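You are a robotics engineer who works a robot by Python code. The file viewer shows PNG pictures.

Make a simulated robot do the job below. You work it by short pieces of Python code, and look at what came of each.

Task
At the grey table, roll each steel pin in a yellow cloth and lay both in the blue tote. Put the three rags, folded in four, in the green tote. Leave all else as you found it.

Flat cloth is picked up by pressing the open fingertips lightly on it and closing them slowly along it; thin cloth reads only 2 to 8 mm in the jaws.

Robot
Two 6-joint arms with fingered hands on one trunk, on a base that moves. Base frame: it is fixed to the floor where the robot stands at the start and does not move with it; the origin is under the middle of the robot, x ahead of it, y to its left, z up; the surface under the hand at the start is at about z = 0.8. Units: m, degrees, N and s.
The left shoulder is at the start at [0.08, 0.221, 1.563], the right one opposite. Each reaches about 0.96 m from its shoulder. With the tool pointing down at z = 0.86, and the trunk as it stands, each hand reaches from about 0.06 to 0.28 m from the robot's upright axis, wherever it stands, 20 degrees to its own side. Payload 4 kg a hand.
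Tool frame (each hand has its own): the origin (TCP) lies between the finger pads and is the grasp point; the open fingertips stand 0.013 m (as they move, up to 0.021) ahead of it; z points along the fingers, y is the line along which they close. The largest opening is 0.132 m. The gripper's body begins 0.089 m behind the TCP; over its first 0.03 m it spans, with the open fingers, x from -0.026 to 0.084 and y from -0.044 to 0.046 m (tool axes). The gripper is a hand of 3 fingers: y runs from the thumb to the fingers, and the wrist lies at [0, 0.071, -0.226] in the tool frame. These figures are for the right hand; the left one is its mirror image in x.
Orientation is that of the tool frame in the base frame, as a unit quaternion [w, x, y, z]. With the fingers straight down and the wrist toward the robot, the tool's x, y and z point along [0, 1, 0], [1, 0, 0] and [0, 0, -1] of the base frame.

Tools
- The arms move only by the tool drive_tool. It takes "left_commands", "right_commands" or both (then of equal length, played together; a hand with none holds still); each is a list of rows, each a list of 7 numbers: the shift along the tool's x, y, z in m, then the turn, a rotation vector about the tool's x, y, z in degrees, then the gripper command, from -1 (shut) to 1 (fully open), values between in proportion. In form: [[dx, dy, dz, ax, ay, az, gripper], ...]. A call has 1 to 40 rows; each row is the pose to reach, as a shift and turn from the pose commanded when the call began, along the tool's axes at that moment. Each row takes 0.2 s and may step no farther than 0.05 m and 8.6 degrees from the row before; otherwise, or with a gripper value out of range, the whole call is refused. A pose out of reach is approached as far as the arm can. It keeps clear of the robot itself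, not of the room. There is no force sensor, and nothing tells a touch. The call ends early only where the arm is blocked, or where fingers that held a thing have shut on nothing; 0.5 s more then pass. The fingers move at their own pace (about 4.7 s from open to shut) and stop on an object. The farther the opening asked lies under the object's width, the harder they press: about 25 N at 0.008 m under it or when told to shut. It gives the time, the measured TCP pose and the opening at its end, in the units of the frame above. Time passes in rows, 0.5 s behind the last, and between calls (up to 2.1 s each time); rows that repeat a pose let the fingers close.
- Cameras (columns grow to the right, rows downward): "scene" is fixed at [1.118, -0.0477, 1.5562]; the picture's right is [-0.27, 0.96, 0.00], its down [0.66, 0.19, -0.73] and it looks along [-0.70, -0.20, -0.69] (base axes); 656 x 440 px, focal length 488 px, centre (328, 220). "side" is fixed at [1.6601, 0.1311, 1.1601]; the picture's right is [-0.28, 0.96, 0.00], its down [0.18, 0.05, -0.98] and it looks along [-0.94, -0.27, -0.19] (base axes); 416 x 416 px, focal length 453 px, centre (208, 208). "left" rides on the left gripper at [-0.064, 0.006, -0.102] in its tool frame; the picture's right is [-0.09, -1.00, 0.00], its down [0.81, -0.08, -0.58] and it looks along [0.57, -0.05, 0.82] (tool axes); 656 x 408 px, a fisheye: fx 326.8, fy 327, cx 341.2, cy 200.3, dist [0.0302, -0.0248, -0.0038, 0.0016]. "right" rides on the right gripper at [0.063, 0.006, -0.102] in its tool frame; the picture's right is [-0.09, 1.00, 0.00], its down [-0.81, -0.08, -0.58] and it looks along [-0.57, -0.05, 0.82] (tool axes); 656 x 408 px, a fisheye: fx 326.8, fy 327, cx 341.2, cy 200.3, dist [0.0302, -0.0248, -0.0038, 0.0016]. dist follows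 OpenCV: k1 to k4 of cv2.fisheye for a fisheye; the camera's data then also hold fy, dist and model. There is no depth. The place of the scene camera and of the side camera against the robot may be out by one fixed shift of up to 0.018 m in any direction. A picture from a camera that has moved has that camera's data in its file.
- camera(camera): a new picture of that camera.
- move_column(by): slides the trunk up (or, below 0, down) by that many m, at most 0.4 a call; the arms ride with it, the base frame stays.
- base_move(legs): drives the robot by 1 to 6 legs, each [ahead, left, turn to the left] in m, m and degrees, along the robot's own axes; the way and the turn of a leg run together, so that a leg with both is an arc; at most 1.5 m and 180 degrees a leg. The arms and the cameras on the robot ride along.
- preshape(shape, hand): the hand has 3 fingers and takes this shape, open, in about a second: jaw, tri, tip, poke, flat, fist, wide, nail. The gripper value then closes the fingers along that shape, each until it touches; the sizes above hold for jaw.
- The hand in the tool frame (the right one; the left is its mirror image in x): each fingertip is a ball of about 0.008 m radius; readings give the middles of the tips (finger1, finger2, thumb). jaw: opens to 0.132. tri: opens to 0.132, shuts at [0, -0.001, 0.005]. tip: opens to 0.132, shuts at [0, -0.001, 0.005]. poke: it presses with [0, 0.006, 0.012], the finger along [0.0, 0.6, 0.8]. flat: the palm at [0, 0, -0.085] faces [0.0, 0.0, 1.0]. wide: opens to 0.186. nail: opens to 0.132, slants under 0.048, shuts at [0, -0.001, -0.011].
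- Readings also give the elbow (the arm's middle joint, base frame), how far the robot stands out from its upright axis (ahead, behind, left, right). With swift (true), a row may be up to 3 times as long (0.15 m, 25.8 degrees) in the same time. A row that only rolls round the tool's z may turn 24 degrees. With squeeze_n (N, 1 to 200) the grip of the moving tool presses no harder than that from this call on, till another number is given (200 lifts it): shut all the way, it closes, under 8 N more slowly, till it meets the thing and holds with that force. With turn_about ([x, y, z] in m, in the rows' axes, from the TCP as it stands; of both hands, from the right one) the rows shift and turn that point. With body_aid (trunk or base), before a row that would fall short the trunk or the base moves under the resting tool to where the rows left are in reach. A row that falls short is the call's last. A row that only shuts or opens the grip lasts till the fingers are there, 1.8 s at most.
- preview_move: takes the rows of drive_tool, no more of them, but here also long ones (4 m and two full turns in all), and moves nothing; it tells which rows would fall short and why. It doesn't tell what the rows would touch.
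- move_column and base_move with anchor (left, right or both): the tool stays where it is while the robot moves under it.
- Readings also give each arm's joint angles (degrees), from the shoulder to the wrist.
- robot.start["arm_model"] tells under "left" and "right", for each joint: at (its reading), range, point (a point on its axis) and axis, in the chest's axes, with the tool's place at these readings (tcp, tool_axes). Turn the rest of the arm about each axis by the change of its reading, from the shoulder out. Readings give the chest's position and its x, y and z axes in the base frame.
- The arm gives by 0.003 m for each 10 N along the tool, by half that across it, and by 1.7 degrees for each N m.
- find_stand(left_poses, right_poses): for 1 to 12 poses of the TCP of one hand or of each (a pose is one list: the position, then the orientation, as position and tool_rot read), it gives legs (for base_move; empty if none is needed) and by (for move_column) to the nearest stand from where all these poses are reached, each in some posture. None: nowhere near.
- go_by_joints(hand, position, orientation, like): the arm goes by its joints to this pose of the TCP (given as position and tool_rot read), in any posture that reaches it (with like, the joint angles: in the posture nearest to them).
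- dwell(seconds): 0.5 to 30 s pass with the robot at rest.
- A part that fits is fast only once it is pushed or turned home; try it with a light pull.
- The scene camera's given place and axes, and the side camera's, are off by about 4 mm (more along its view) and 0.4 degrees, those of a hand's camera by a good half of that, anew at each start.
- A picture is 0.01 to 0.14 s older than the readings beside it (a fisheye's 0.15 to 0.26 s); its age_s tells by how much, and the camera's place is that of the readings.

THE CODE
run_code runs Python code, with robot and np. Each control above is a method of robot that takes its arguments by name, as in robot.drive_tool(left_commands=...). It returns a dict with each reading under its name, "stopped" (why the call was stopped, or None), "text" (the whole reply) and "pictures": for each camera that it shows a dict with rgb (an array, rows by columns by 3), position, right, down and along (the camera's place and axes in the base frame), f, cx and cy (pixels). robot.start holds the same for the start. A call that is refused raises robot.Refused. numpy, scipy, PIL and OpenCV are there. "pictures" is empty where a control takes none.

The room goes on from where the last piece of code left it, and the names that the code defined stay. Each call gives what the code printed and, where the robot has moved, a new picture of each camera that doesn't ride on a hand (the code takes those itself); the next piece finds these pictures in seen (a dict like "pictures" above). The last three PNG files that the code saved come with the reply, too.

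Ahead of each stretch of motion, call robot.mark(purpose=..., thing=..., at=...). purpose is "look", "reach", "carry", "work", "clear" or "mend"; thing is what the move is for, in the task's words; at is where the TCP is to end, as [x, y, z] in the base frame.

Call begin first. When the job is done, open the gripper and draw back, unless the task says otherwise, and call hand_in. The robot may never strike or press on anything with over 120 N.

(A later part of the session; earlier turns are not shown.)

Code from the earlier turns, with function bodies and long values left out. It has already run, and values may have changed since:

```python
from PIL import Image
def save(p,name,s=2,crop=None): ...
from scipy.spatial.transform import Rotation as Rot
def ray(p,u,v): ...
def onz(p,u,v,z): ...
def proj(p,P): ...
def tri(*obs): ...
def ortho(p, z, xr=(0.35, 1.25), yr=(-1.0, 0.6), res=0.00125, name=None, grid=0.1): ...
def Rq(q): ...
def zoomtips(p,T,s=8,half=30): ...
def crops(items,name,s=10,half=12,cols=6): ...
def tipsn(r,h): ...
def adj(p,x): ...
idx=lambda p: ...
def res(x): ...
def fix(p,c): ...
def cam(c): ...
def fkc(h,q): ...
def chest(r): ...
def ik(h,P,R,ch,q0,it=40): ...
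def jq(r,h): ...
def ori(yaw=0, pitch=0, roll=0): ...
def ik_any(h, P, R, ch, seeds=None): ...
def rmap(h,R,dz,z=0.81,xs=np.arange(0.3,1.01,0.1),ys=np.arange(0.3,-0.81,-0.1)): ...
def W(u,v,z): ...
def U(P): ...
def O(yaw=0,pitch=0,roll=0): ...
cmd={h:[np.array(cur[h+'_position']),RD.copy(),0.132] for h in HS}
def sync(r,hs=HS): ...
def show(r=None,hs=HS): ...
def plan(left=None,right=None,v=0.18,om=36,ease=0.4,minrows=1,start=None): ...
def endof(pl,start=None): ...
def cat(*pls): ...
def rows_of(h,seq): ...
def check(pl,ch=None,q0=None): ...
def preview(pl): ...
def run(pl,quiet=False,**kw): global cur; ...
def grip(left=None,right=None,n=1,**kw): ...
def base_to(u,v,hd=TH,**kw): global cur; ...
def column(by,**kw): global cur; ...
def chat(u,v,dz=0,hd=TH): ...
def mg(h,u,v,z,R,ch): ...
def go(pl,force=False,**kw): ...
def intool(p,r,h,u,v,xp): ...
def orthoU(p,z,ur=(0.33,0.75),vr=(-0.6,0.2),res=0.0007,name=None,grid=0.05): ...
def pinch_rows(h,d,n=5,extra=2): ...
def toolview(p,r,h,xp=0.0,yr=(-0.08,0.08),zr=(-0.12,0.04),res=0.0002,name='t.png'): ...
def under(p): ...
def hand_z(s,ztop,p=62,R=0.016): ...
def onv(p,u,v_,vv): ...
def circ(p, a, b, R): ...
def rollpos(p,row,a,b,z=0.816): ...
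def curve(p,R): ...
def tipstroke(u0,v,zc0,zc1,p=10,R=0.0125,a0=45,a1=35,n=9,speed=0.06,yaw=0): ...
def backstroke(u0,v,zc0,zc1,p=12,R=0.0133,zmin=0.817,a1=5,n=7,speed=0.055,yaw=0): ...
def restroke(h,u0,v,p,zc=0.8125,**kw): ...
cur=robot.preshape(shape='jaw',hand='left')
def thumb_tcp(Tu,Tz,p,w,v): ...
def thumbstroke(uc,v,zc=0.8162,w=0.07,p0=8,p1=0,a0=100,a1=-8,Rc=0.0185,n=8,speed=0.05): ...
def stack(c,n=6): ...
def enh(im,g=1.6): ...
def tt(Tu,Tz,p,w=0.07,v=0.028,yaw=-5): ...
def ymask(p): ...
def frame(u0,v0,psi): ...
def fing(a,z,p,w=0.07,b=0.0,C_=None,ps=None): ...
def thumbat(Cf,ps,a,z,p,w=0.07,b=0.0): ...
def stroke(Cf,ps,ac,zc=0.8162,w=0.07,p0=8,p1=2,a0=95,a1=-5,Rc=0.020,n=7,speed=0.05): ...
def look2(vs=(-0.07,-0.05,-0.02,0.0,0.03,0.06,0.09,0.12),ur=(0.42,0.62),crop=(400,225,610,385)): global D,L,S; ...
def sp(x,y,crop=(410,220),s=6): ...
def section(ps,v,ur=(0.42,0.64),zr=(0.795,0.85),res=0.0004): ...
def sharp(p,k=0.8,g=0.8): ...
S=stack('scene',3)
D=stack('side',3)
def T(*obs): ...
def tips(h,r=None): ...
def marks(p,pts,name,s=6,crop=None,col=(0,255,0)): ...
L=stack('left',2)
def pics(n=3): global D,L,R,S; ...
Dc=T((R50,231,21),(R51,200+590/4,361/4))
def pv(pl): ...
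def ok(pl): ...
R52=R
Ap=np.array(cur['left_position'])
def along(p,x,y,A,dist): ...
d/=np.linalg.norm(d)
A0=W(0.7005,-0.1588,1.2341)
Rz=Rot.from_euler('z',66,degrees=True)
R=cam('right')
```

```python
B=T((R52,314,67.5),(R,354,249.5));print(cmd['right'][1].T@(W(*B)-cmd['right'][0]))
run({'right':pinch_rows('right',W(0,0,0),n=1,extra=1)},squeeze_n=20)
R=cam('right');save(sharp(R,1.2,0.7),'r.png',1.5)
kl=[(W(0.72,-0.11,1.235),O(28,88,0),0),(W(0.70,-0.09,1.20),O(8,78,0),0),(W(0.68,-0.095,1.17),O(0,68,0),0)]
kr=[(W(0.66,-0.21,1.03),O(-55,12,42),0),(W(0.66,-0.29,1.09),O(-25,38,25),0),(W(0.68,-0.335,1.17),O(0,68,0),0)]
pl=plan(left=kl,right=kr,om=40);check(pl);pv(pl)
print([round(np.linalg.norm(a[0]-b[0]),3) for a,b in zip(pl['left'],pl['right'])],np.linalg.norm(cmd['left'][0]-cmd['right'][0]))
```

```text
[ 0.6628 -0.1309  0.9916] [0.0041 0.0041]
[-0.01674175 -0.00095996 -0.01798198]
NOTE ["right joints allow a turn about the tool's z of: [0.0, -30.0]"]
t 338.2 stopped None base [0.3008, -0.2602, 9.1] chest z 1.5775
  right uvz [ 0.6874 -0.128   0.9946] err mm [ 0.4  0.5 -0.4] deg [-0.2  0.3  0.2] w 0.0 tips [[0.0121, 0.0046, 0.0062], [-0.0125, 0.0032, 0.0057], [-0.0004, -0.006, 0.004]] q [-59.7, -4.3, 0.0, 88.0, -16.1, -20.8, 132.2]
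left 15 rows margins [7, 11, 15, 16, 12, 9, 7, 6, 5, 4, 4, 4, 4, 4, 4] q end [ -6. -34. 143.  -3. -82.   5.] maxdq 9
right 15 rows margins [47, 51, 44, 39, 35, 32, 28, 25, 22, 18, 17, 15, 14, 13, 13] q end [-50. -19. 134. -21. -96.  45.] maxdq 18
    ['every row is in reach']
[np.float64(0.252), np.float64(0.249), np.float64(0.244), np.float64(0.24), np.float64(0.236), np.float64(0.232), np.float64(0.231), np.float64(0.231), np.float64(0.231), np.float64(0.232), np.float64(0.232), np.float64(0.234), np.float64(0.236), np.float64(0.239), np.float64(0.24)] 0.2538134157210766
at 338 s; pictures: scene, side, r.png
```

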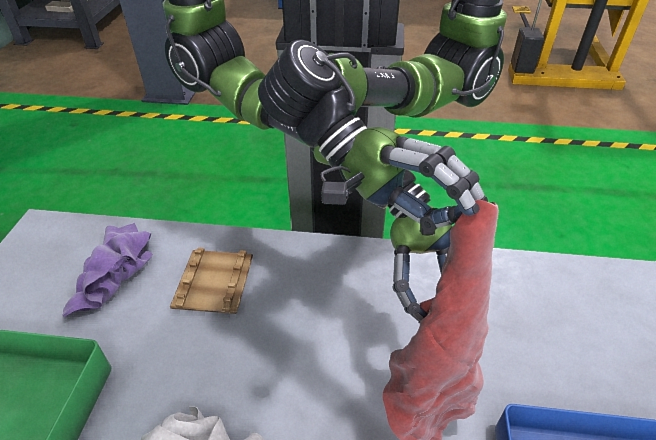

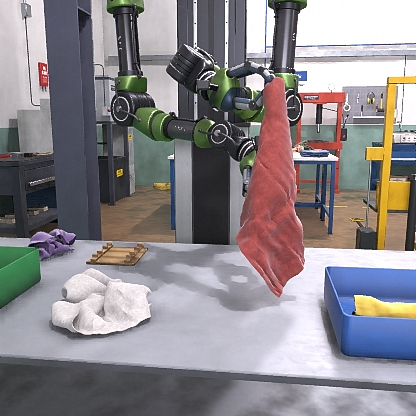

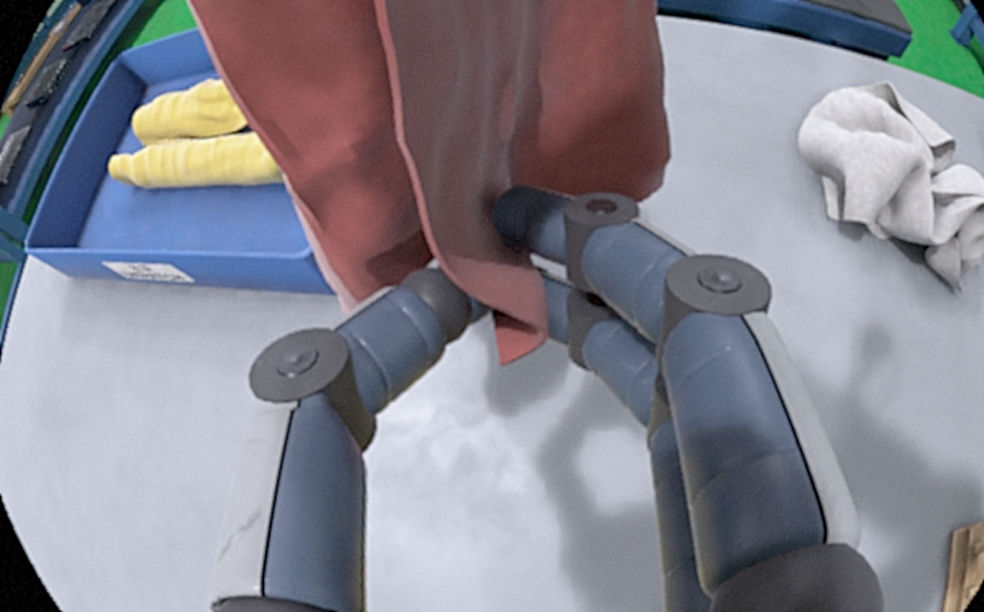

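```python
kl[-1]=(W(0.69,-0.105,1.17),O(0,68,0),0);kr[-1]=(W(0.69,-0.352,1.17),O(0,68,0),0)
kl[1]=(W(0.705,-0.10,1.20),O(8,79,0),0);kr[1]=(W(0.67,-0.305,1.09),O(-25,38,25),0)
robot.mark(purpose='work',thing='red rag',at=[float(x) for x in kr[-1][0]])
go(plan(left=kl,right=kr,om=40))
```

```text
left 15 rows margins [7, 11, 15, 16, 12, 10, 8, 7, 6, 5, 5, 5, 5, 5, 5] q end [ -9. -31. 142.  -4. -83.   8.] maxdq 8
right 15 rows margins [47, 50, 44, 39, 35, 32, 28, 25, 22, 18, 17, 15, 13, 12, 12] q end [-45. -20. 135. -20. -94.  41.] maxdq 18
NOTE ["left joints allow a turn about the tool's z of: [180.0, -60.0]", "right joints allow a turn about the tool's z of: [100.0, -230.0]"]
t 341.9 stopped None base [0.3008, -0.2602, 9.1] chest z 1.5775
  left uvz [ 0.6896 -0.1037  1.1699] err mm [-0.4  1.3 -0.1] deg [-0.1  0.3  0.2] w 0.0 tips [[-0.0111, 0.004, 0.0047], [0.0113, -0.0019, 0.0022], [-0.0005, -0.0079, 0.0017]] q [-8.1, -31.5, 0.0, 141.8, -3.5, -82.7, 7.3]
  right uvz [ 0.69   -0.3515  1.1703] err mm [0.  0.5 0.3] deg [-0.   0.1 -0. ] w 0.0 tips [[0.012, 0.0018, 0.0054], [-0.0125, 0.0032, 0.0057], [0.0002, -0.0041, 0.0037]] q [-45.7, -19.2, 0.0, 134.2, -19.9, -94.6, 41.1]
at 342 s; pictures: scene, side
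```

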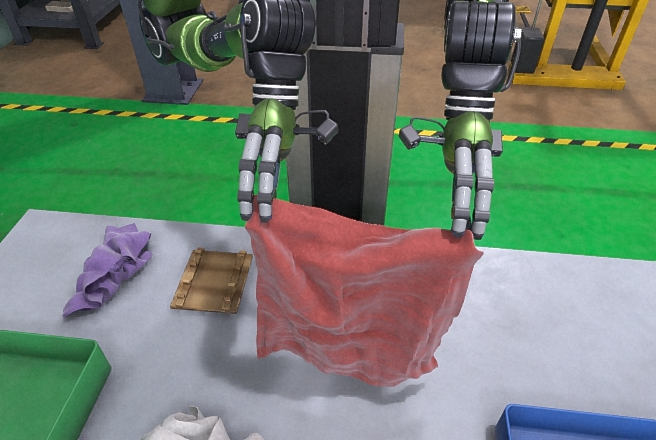

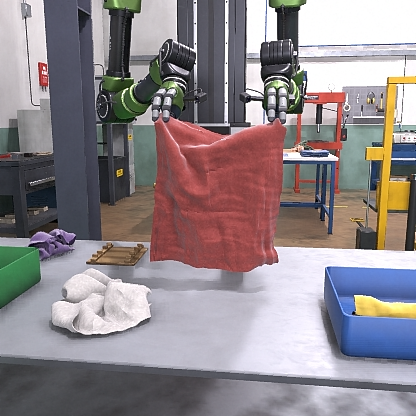

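```python
pics(2)
save(sharp(S),'s.png',5,(230,185,500,400));save(sharp(D),'d.png',6,(135,100,305,290));save(np.hstack([sharp(L)['rgb'],sharp(R)['rgb']]),'l.png',1.3)
```

```text
at 344 s; pictures: s.png, d.png, l.png
```

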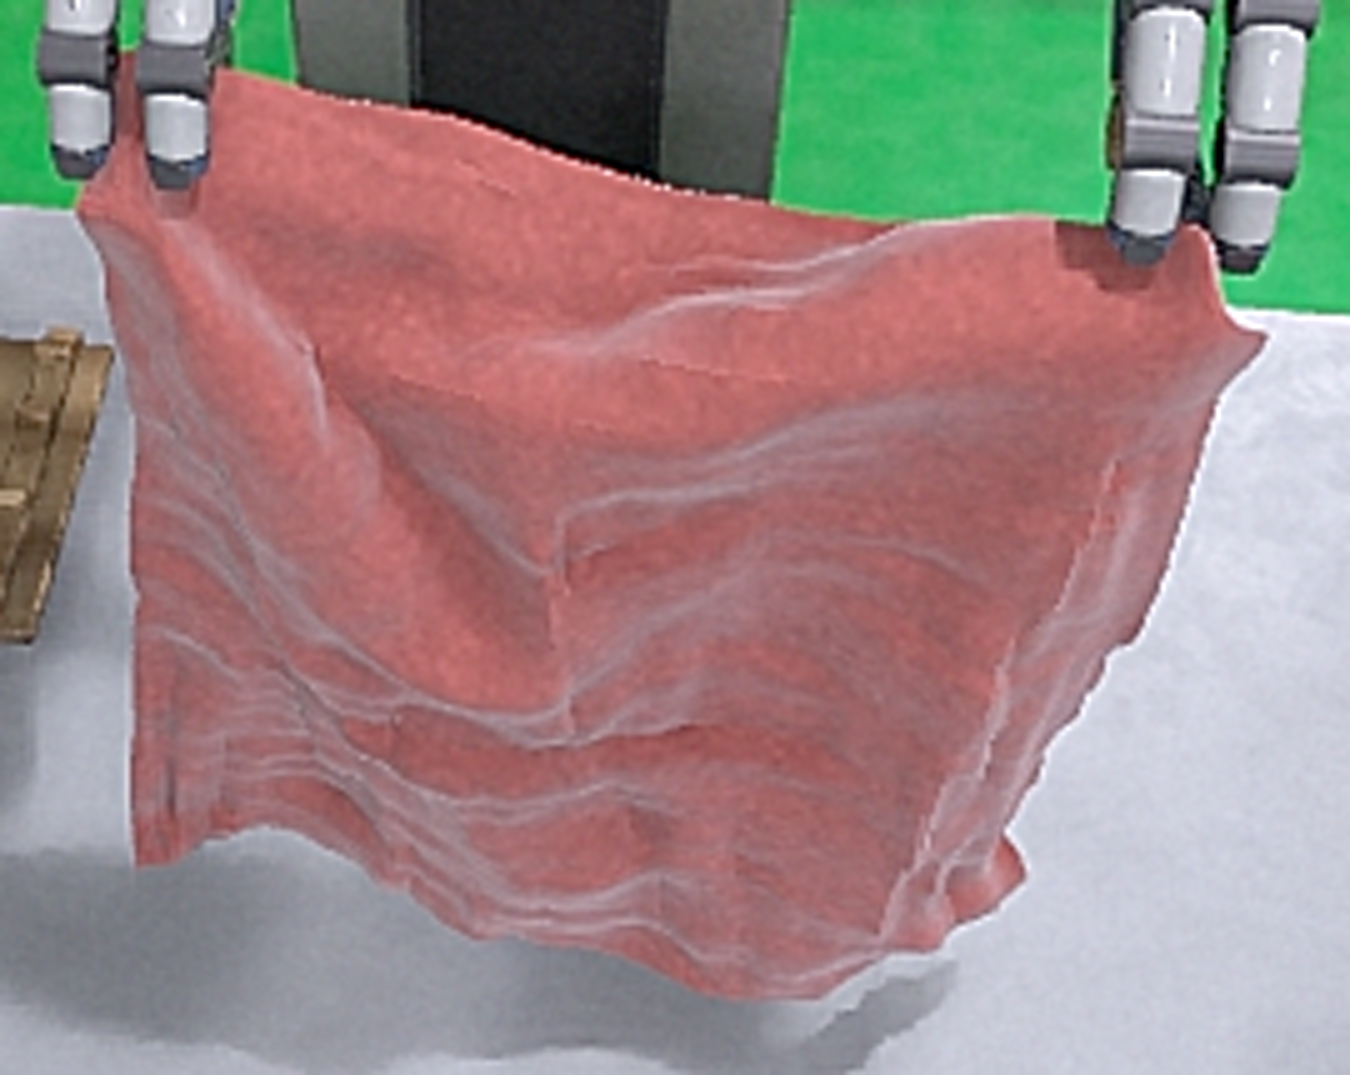

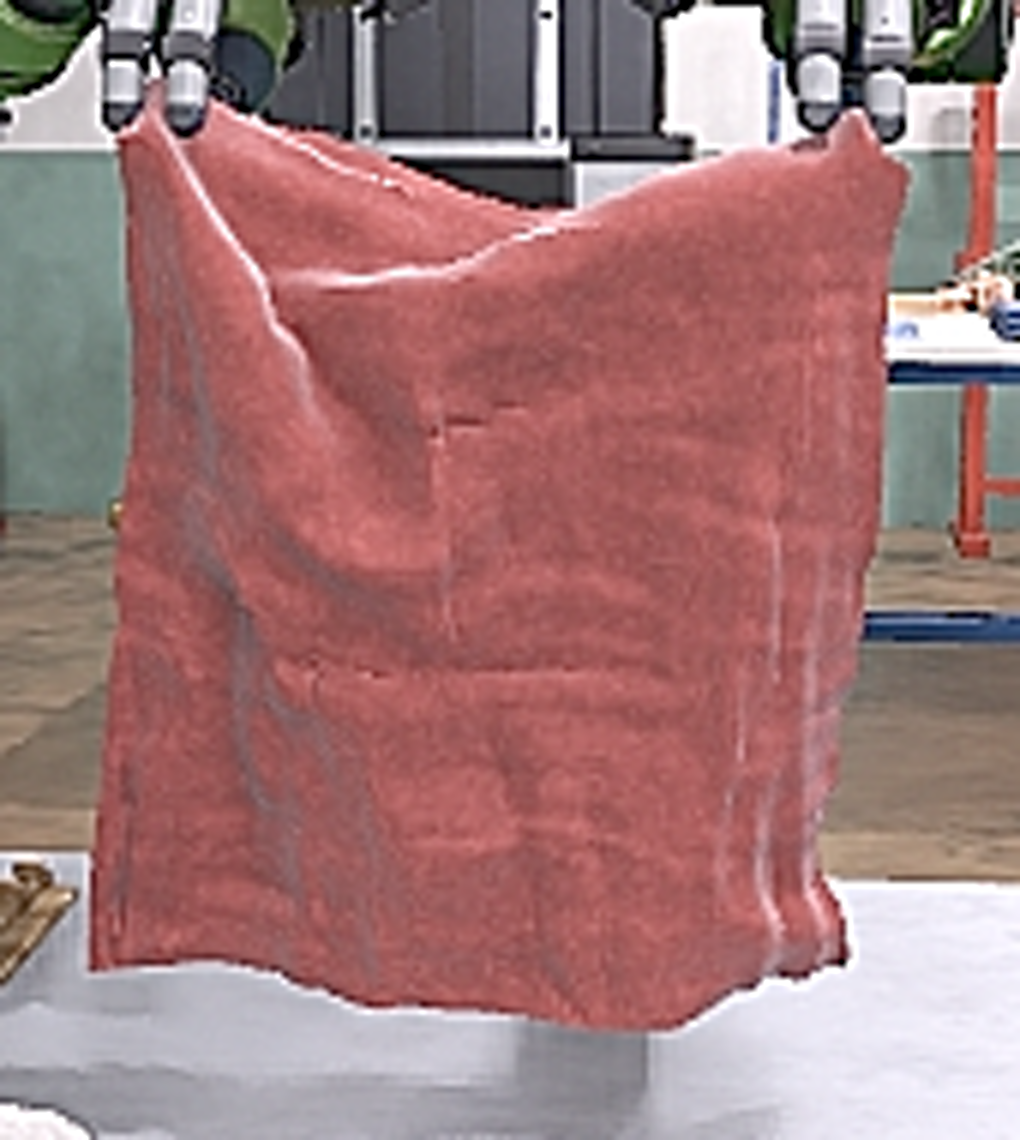

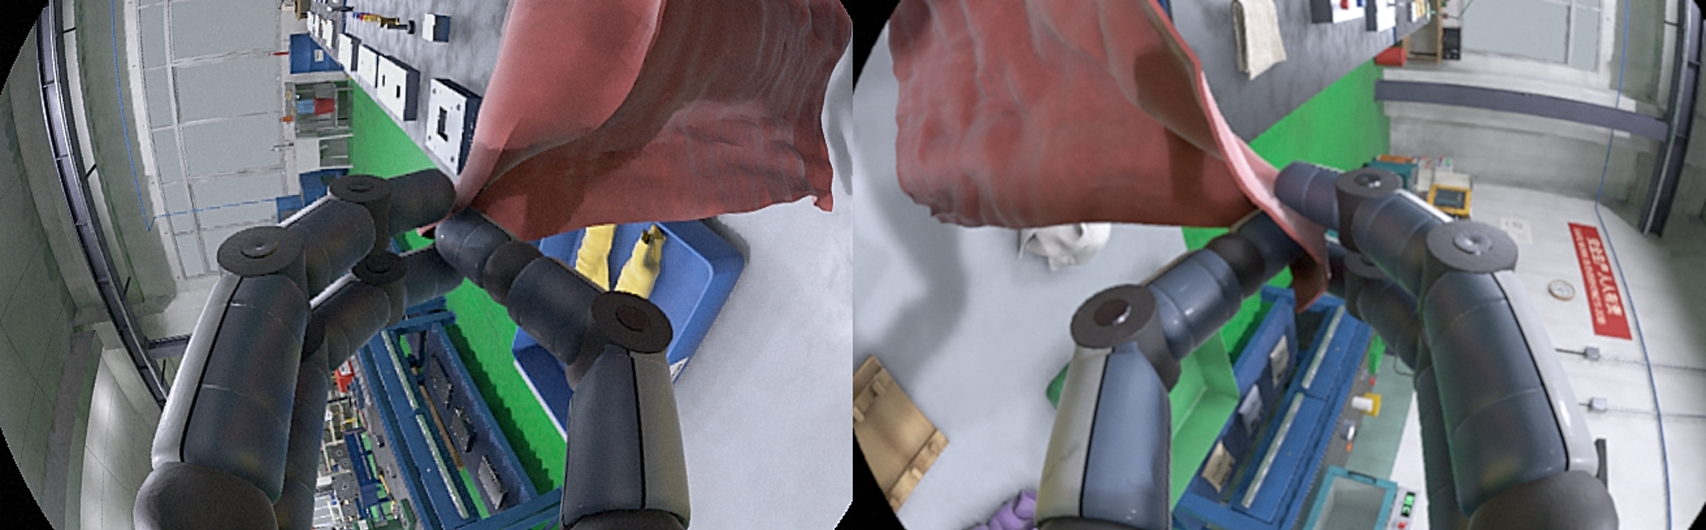

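```python
br_=T((S,230+135/5,185+865/5),(D,135+90/6,100+968/6))
bl_=T((S,230+1027/5,185+878/5),(D,135+850/6,100+962/6))
bm_=T((S,230+770/5,185+1000/5),(D,135+640/6,100+1030/6))
bm2=T((S,230+480/5,185+938/5),(D,135+380/6,100+1007/6))
print(np.linalg.norm(W(*br_)-cmd['right'][0]),np.linalg.norm(W(*bl_)-cmd['left'][0]),np.linalg.norm(br_-bl_))
```

```text
[ 0.6987 -0.3826  0.851 ] [0.0006 0.0006]
[ 0.6739 -0.0953  0.858 ] [0.0004 0.0004]
[ 0.7169 -0.1732  0.8421] [0.0015 0.0015]
[ 0.7074 -0.2688  0.8435] [0.0003 0.0003]
0.3205815994443506 0.31256227686281585 0.2884156202427324
at 344 s; pictures: none, as the robot has not moved
```

```python
path=[(0.675,1.122,59),(0.60,1.048,44),(0.53,0.975,29),(0.497,0.942,22),(0.55,0.936,20),(0.625,0.888,12)]
vc=-0.232
ks={h:[(W(u,vc+b,z),O(0,p),0,0.16) for (u,z,p) in path] for h,b in (('left',0.1295),('right',-0.1295))}
robot.mark(purpose='work',thing='red rag, first fold',at=[float(x) for x in W(0.678,vc-0.13,0.825)])
go(plan(**ks))
pics(2)
save(sharp(S),'s.png',5,(230,250,490,430));orthoU(S,0.803,(0.46,0.78),(-0.44,-0.02),0.0004,'o1.png',grid=0.02)
```

```text
left 16 rows margins [6, 8, 10, 11, 12, 13, 15, 17, 15, 15, 12, 8, 4, 3, 3, 3] q end [  -5.  -10.   93.    2. -111.    4.] maxdq 8
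right 16 rows margins [13, 14, 16, 16, 15, 14, 14, 14, 14, 15, 13, 10, 7, 6, 6, 6] q end [ -27.   -4.   88.   13. -108.   29.] maxdq 8
NOTE ["left joints allow a turn about the tool's z of: [170.0, -160.0]", "right joints allow a turn about the tool's z of: [130.0, -200.0]"]
t 348.3 stopped None base [0.3008, -0.2602, 9.1] chest z 1.5775
  left uvz [ 0.6242 -0.1019  0.8878] err mm [-0.8  0.6 -0.2] deg [-0.3  0.3  0.1] w 0.0 tips [[-0.0111, 0.004, 0.0047], [0.0113, -0.0019, 0.0022], [-0.0005, -0.0079, 0.0017]] q [-4.1, -9.7, 0.0, 92.9, 2.0, -111.4, 3.7]
  right uvz [ 0.6244 -0.3612  0.8882] err mm [-0.6  0.3  0.2] deg [-0.   0.2  0. ] w 0.0 tips [[0.012, 0.003, 0.0061], [-0.0121, 0.0041, 0.0064], [-0.0005, -0.003, 0.0032]] q [-27.5, -4.3, 0.0, 87.8, 13.6, -108.2, 29.5]
at 348 s; pictures: scene, side, s.png, o1.png
```

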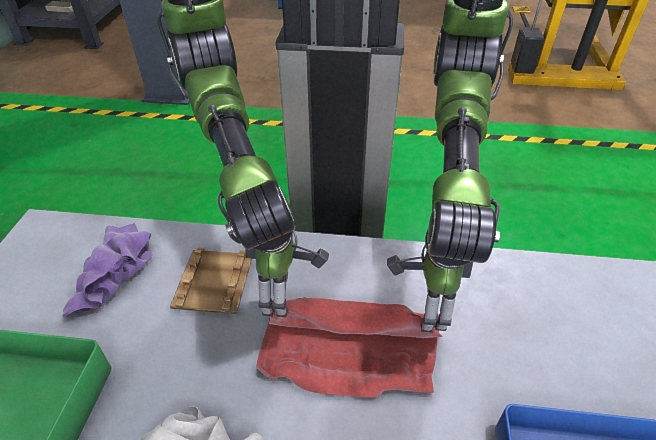

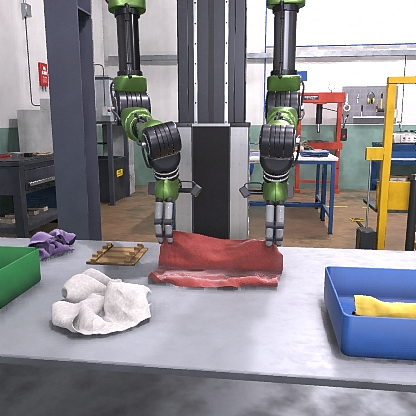

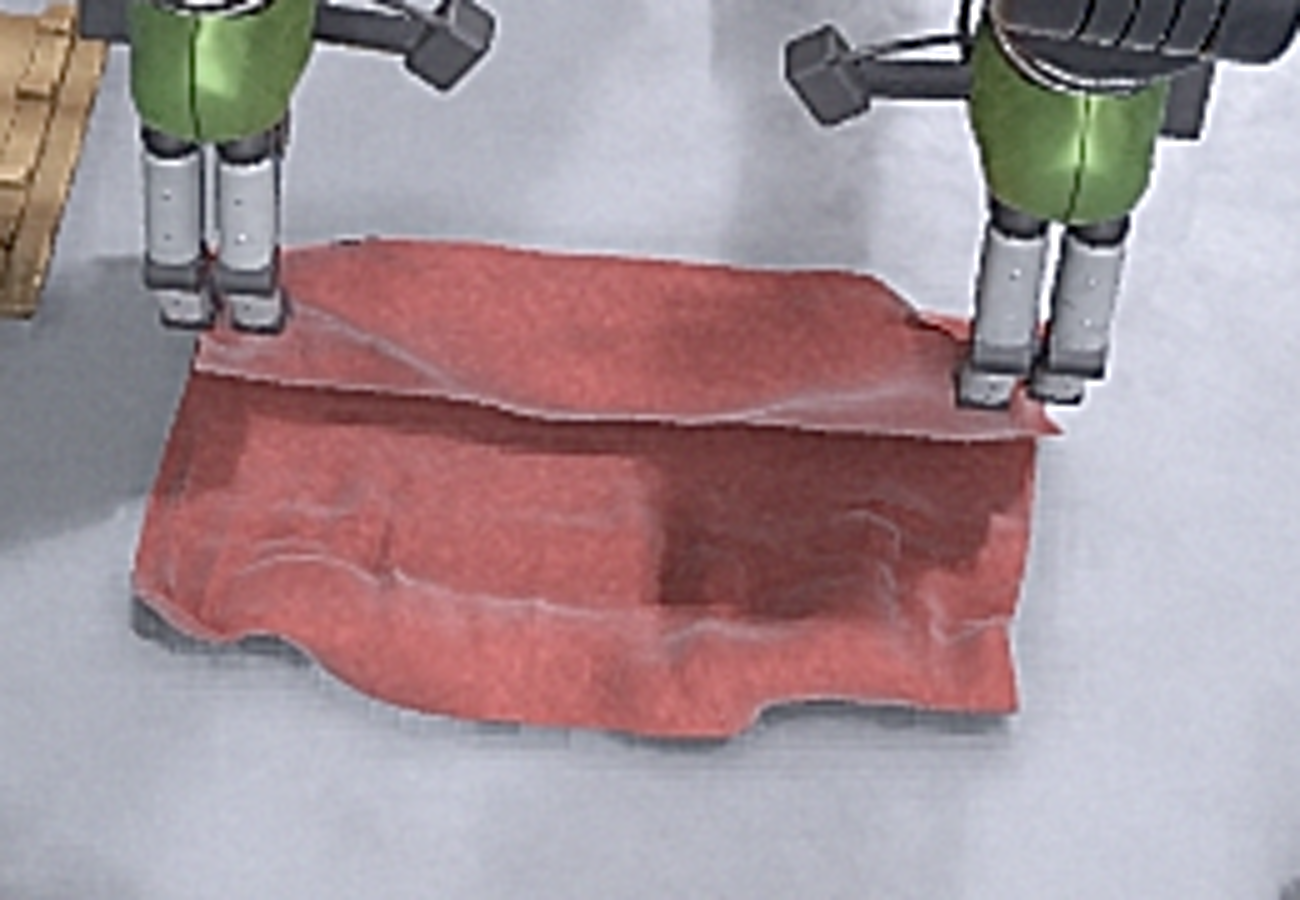

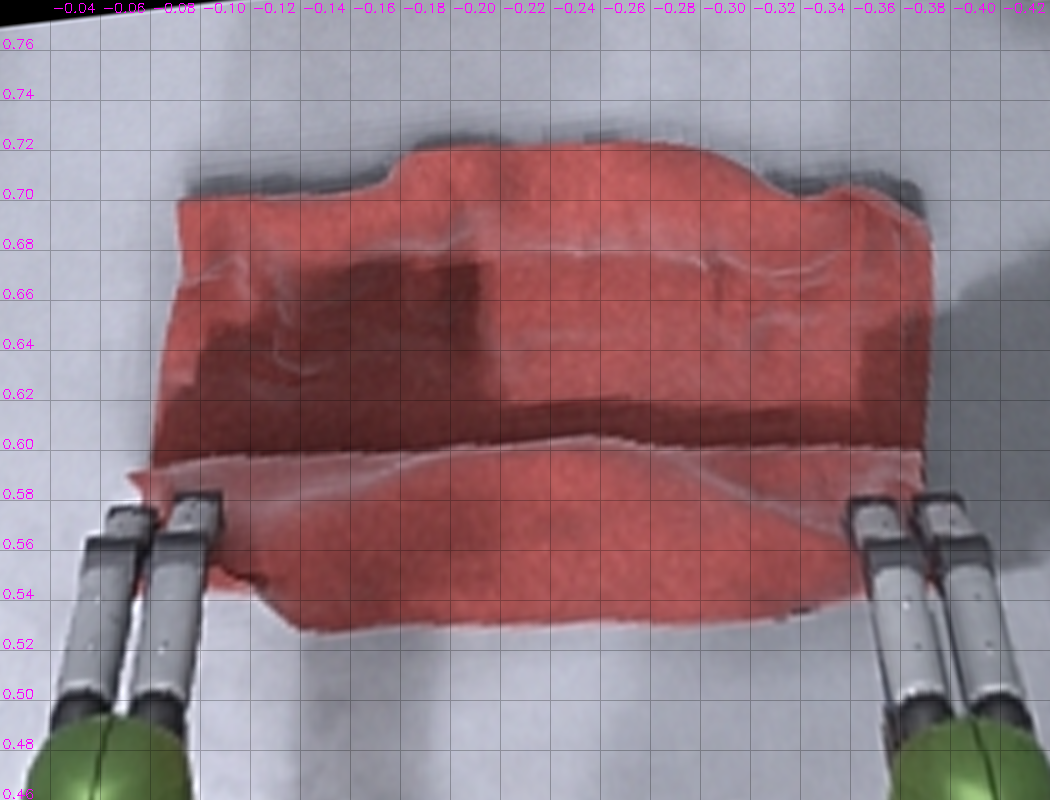

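```python
pics(3)
save(S,'/tmp/s.png',2); save(D,'/tmp/d.png',2)
show()
```

```text
t 348.3 stopped None base [0.3008, -0.2602, 9.1] chest z 1.5775
  left uvz [ 0.6242 -0.1019  0.8878] err mm [-0.8  0.6 -0.2] deg [-0.3  0.3  0.1] w 0.0 tips [[-0.0111, 0.004, 0.0047], [0.0113, -0.0019, 0.0022], [-0.0005, -0.0079, 0.0017]] q [-4.1, -9.7, 0.0, 92.9, 2.0, -111.4, 3.7]
  right uvz [ 0.6244 -0.3612  0.8882] err mm [-0.6  0.3  0.2] deg [-0.   0.2  0. ] w 0.0 tips [[0.012, 0.003, 0.0061], [-0.0121, 0.0041, 0.0064], [-0.0005, -0.003, 0.0032]] q [-27.5, -4.3, 0.0, 87.8, 13.6, -108.2, 29.5]
at 348 s; pictures: s.png, d.png
```

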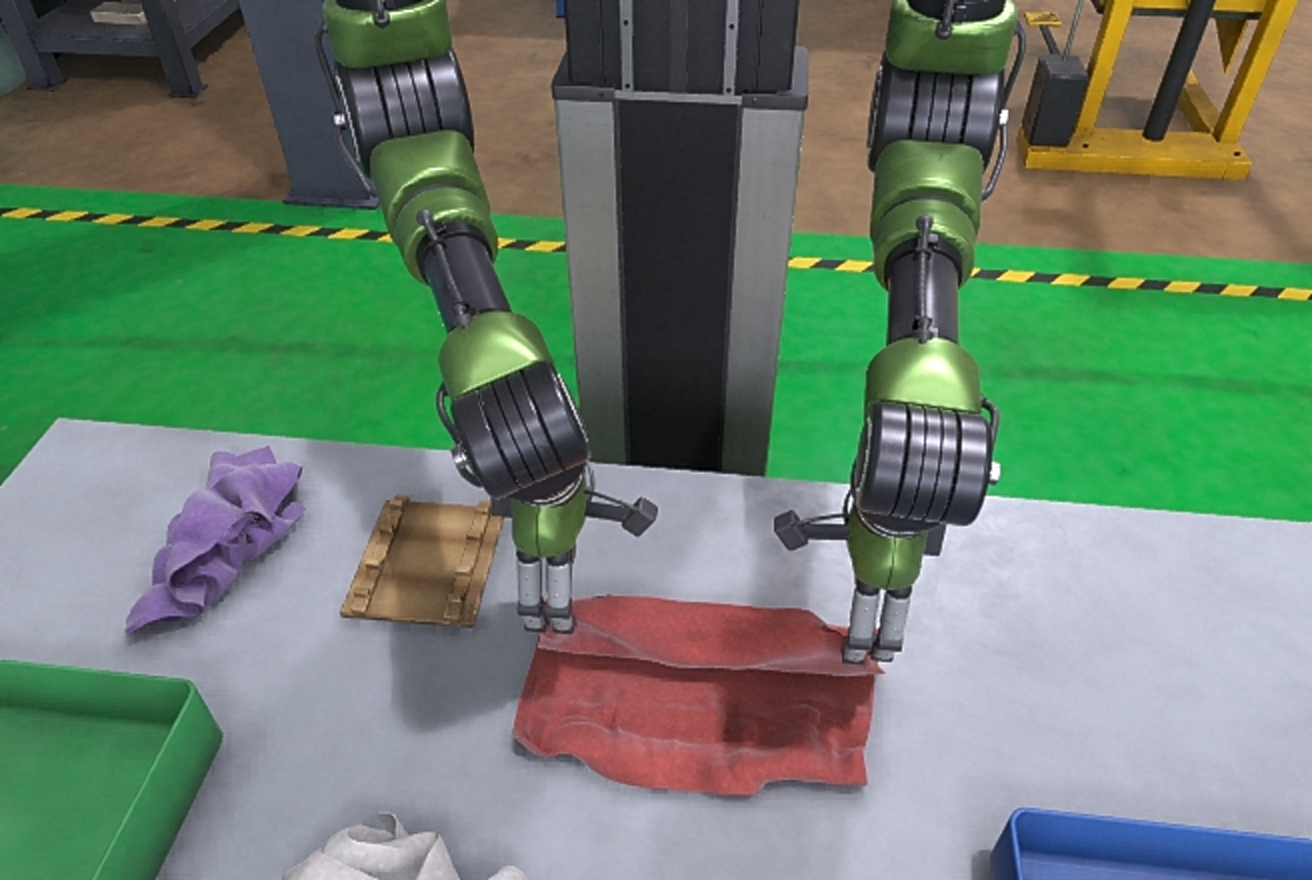

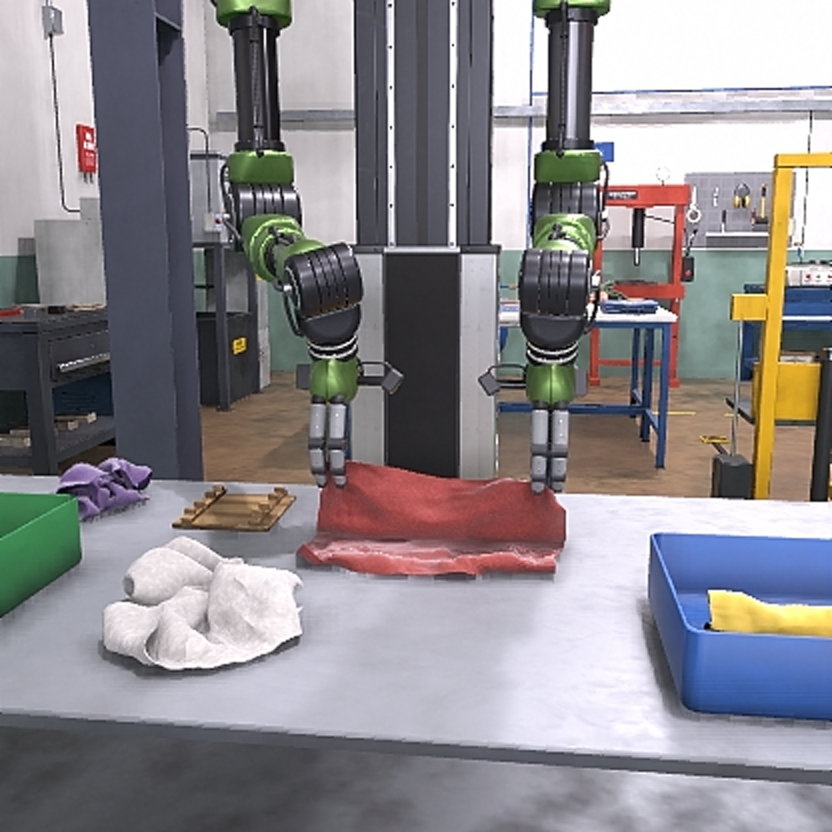

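```python
Image.fromarray(np.vstack([L['rgb'],R['rgb']])).resize((1312,1632)).save('/tmp/lr.png')
orthoU(S,0.805,(0.45,0.80),(-0.48,0.0),0.0005,'/tmp/o.png',0.02)
```

```text
at 348 s; pictures: lr.png, o.png
```

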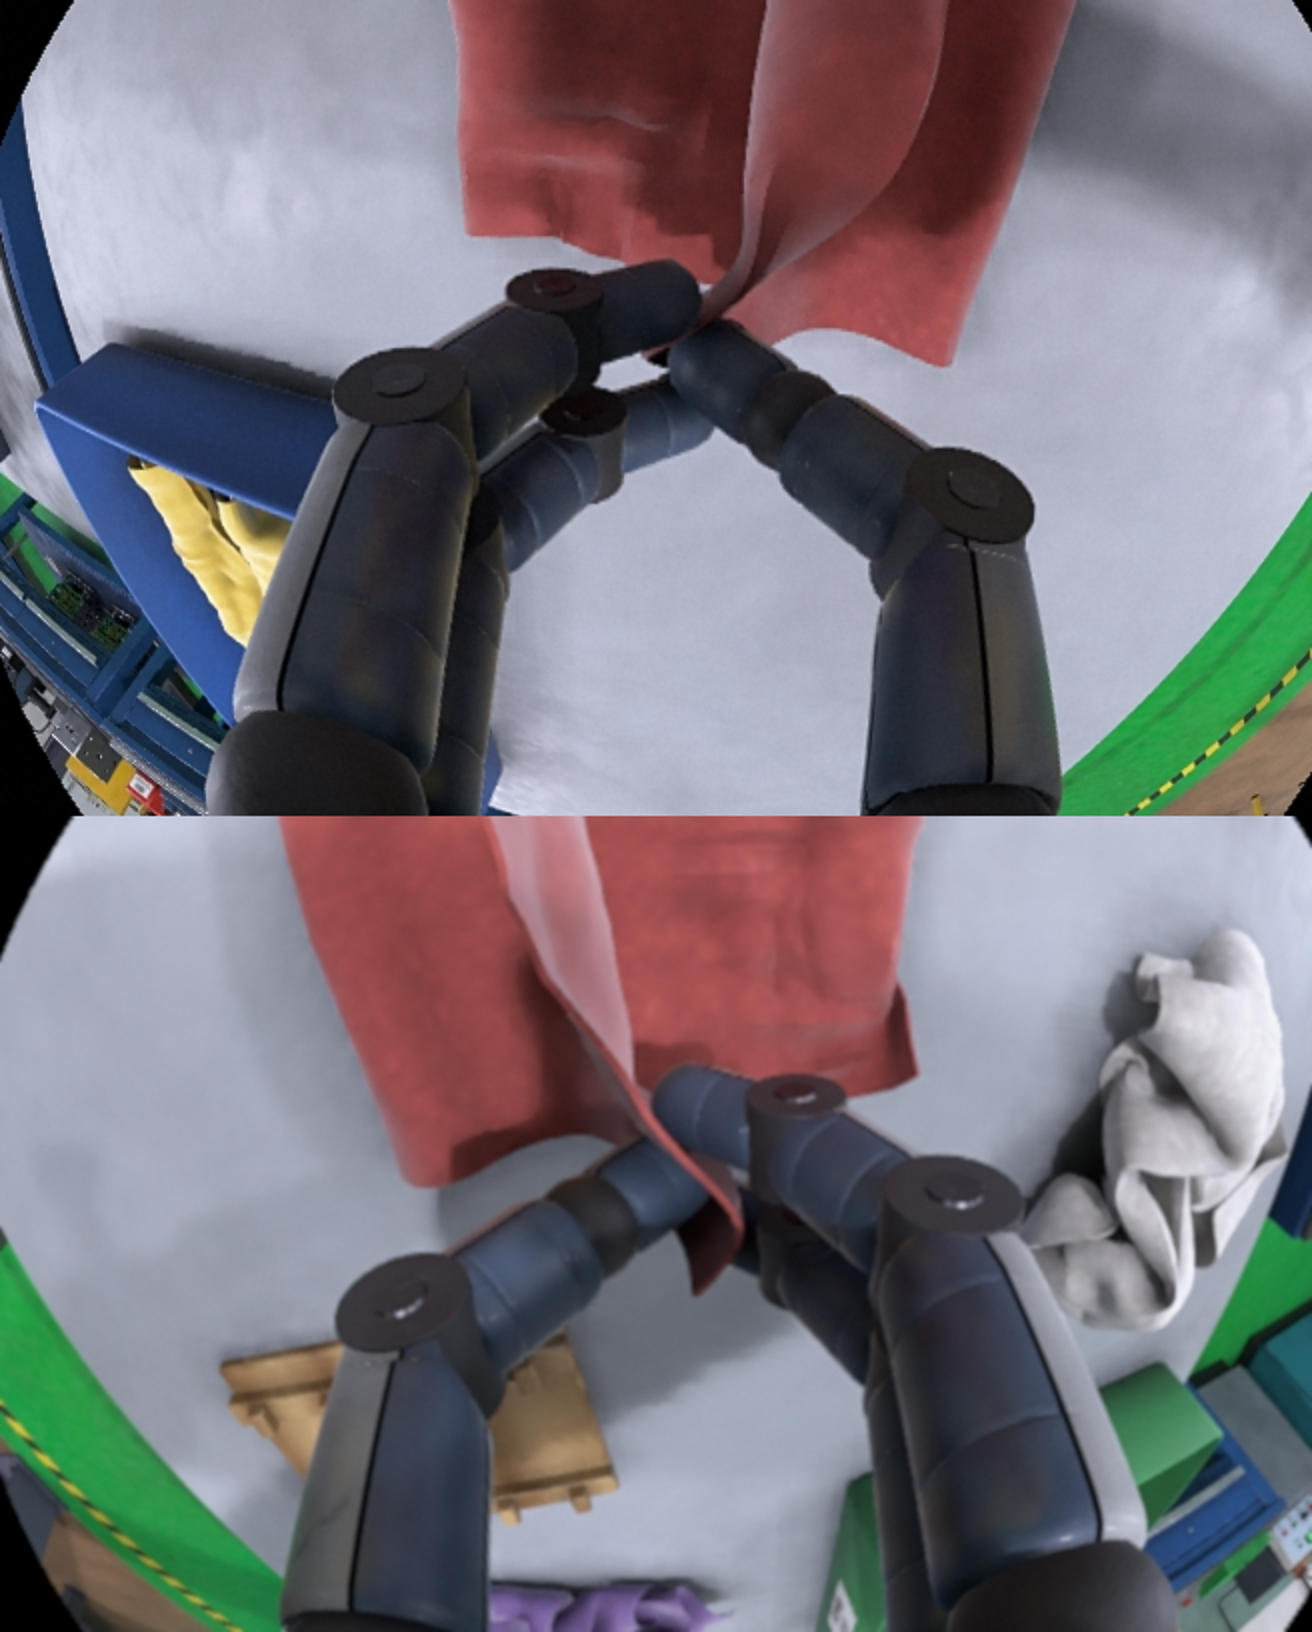

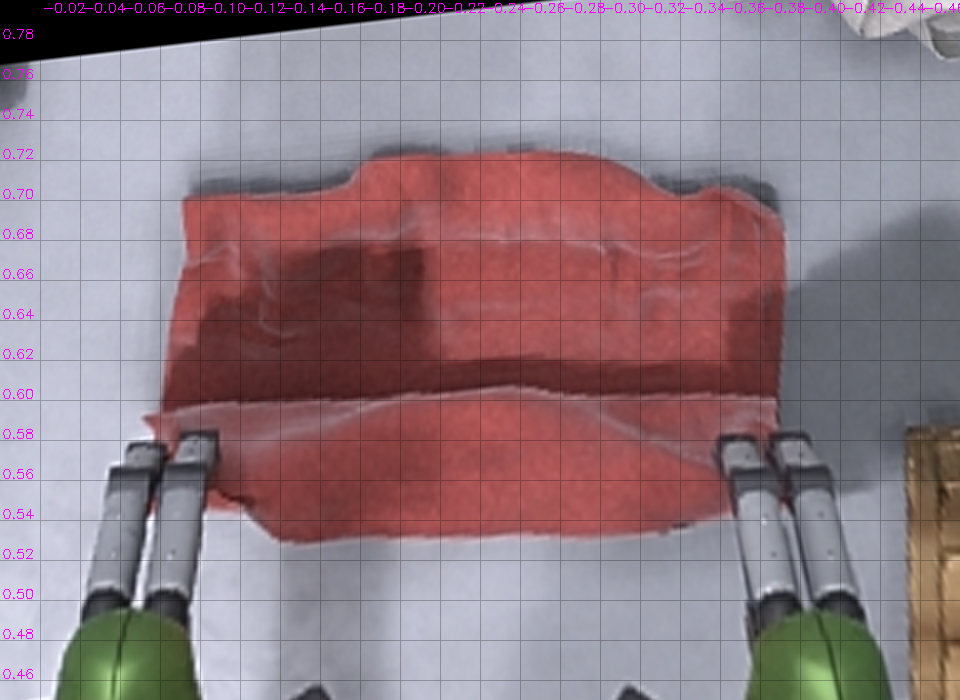

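```python
robot.mark(purpose='work',thing='red rag (first fold)',at=list(W(0.684,-0.368,0.826)))
pl=plan(left=[(W(0.662,-0.106,0.853),O(0,7),0,0.10),(W(0.684,-0.108,0.826),O(0,3),0,0.08)],
        right=[(W(0.662,-0.365,0.853),O(0,7),0,0.10),(W(0.684,-0.367,0.826),O(0,3),0,0.08)])
go(pl,squeeze_n=20)
pics(3)
Image.fromarray(np.vstack([L['rgb'],R['rgb']])).resize((1312,1632)).save('/tmp/lr.png')
orthoU(S,0.81,(0.45,0.80),(-0.48,0.0),0.0005,'/tmp/o.png',0.02)
save(D,'/tmp/d.png',5,(130,230,310,310))
```

```text
left 7 rows margins [3, 4, 4, 5, 7, 8, 8] q end [  -4.    9.   59.    2. -106.    4.] maxdq 7
right 7 rows margins [6, 7, 8, 9, 10, 12, 12] q end [ -21.   14.   53.   13. -102.   20.] maxdq 7
NOTE ["left joints allow a turn about the tool's z of: [170.0, -160.0]", "right joints allow a turn about the tool's z of: [150.0, -200.0]"]
t 350.2 stopped None base [0.3008, -0.2602, 9.1] chest z 1.5775
  left uvz [ 0.6837 -0.1074  0.8261] err mm [-0.3  0.6  0.1] deg [-0.3  0.   0.1] w 0.0 tips [[-0.0111, 0.004, 0.0047], [0.0113, -0.0019, 0.0022], [-0.0005, -0.0079, 0.0017]] q [-4.0, 9.2, 0.0, 60.0, 2.4, -105.9, 3.3]
  right uvz [ 0.6844 -0.3666  0.8264] err mm [0.4 0.4 0.4] deg [-0.1  0.  -0.1] w 0.0 tips [[0.012, 0.003, 0.0061], [-0.0121, 0.0041, 0.0064], [-0.0005, -0.003, 0.0032]] q [-21.0, 14.1, 0.0, 53.3, 12.9, -102.0, 20.4]
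at 350 s; pictures: scene, side, lr.png, o.png, d.png
```

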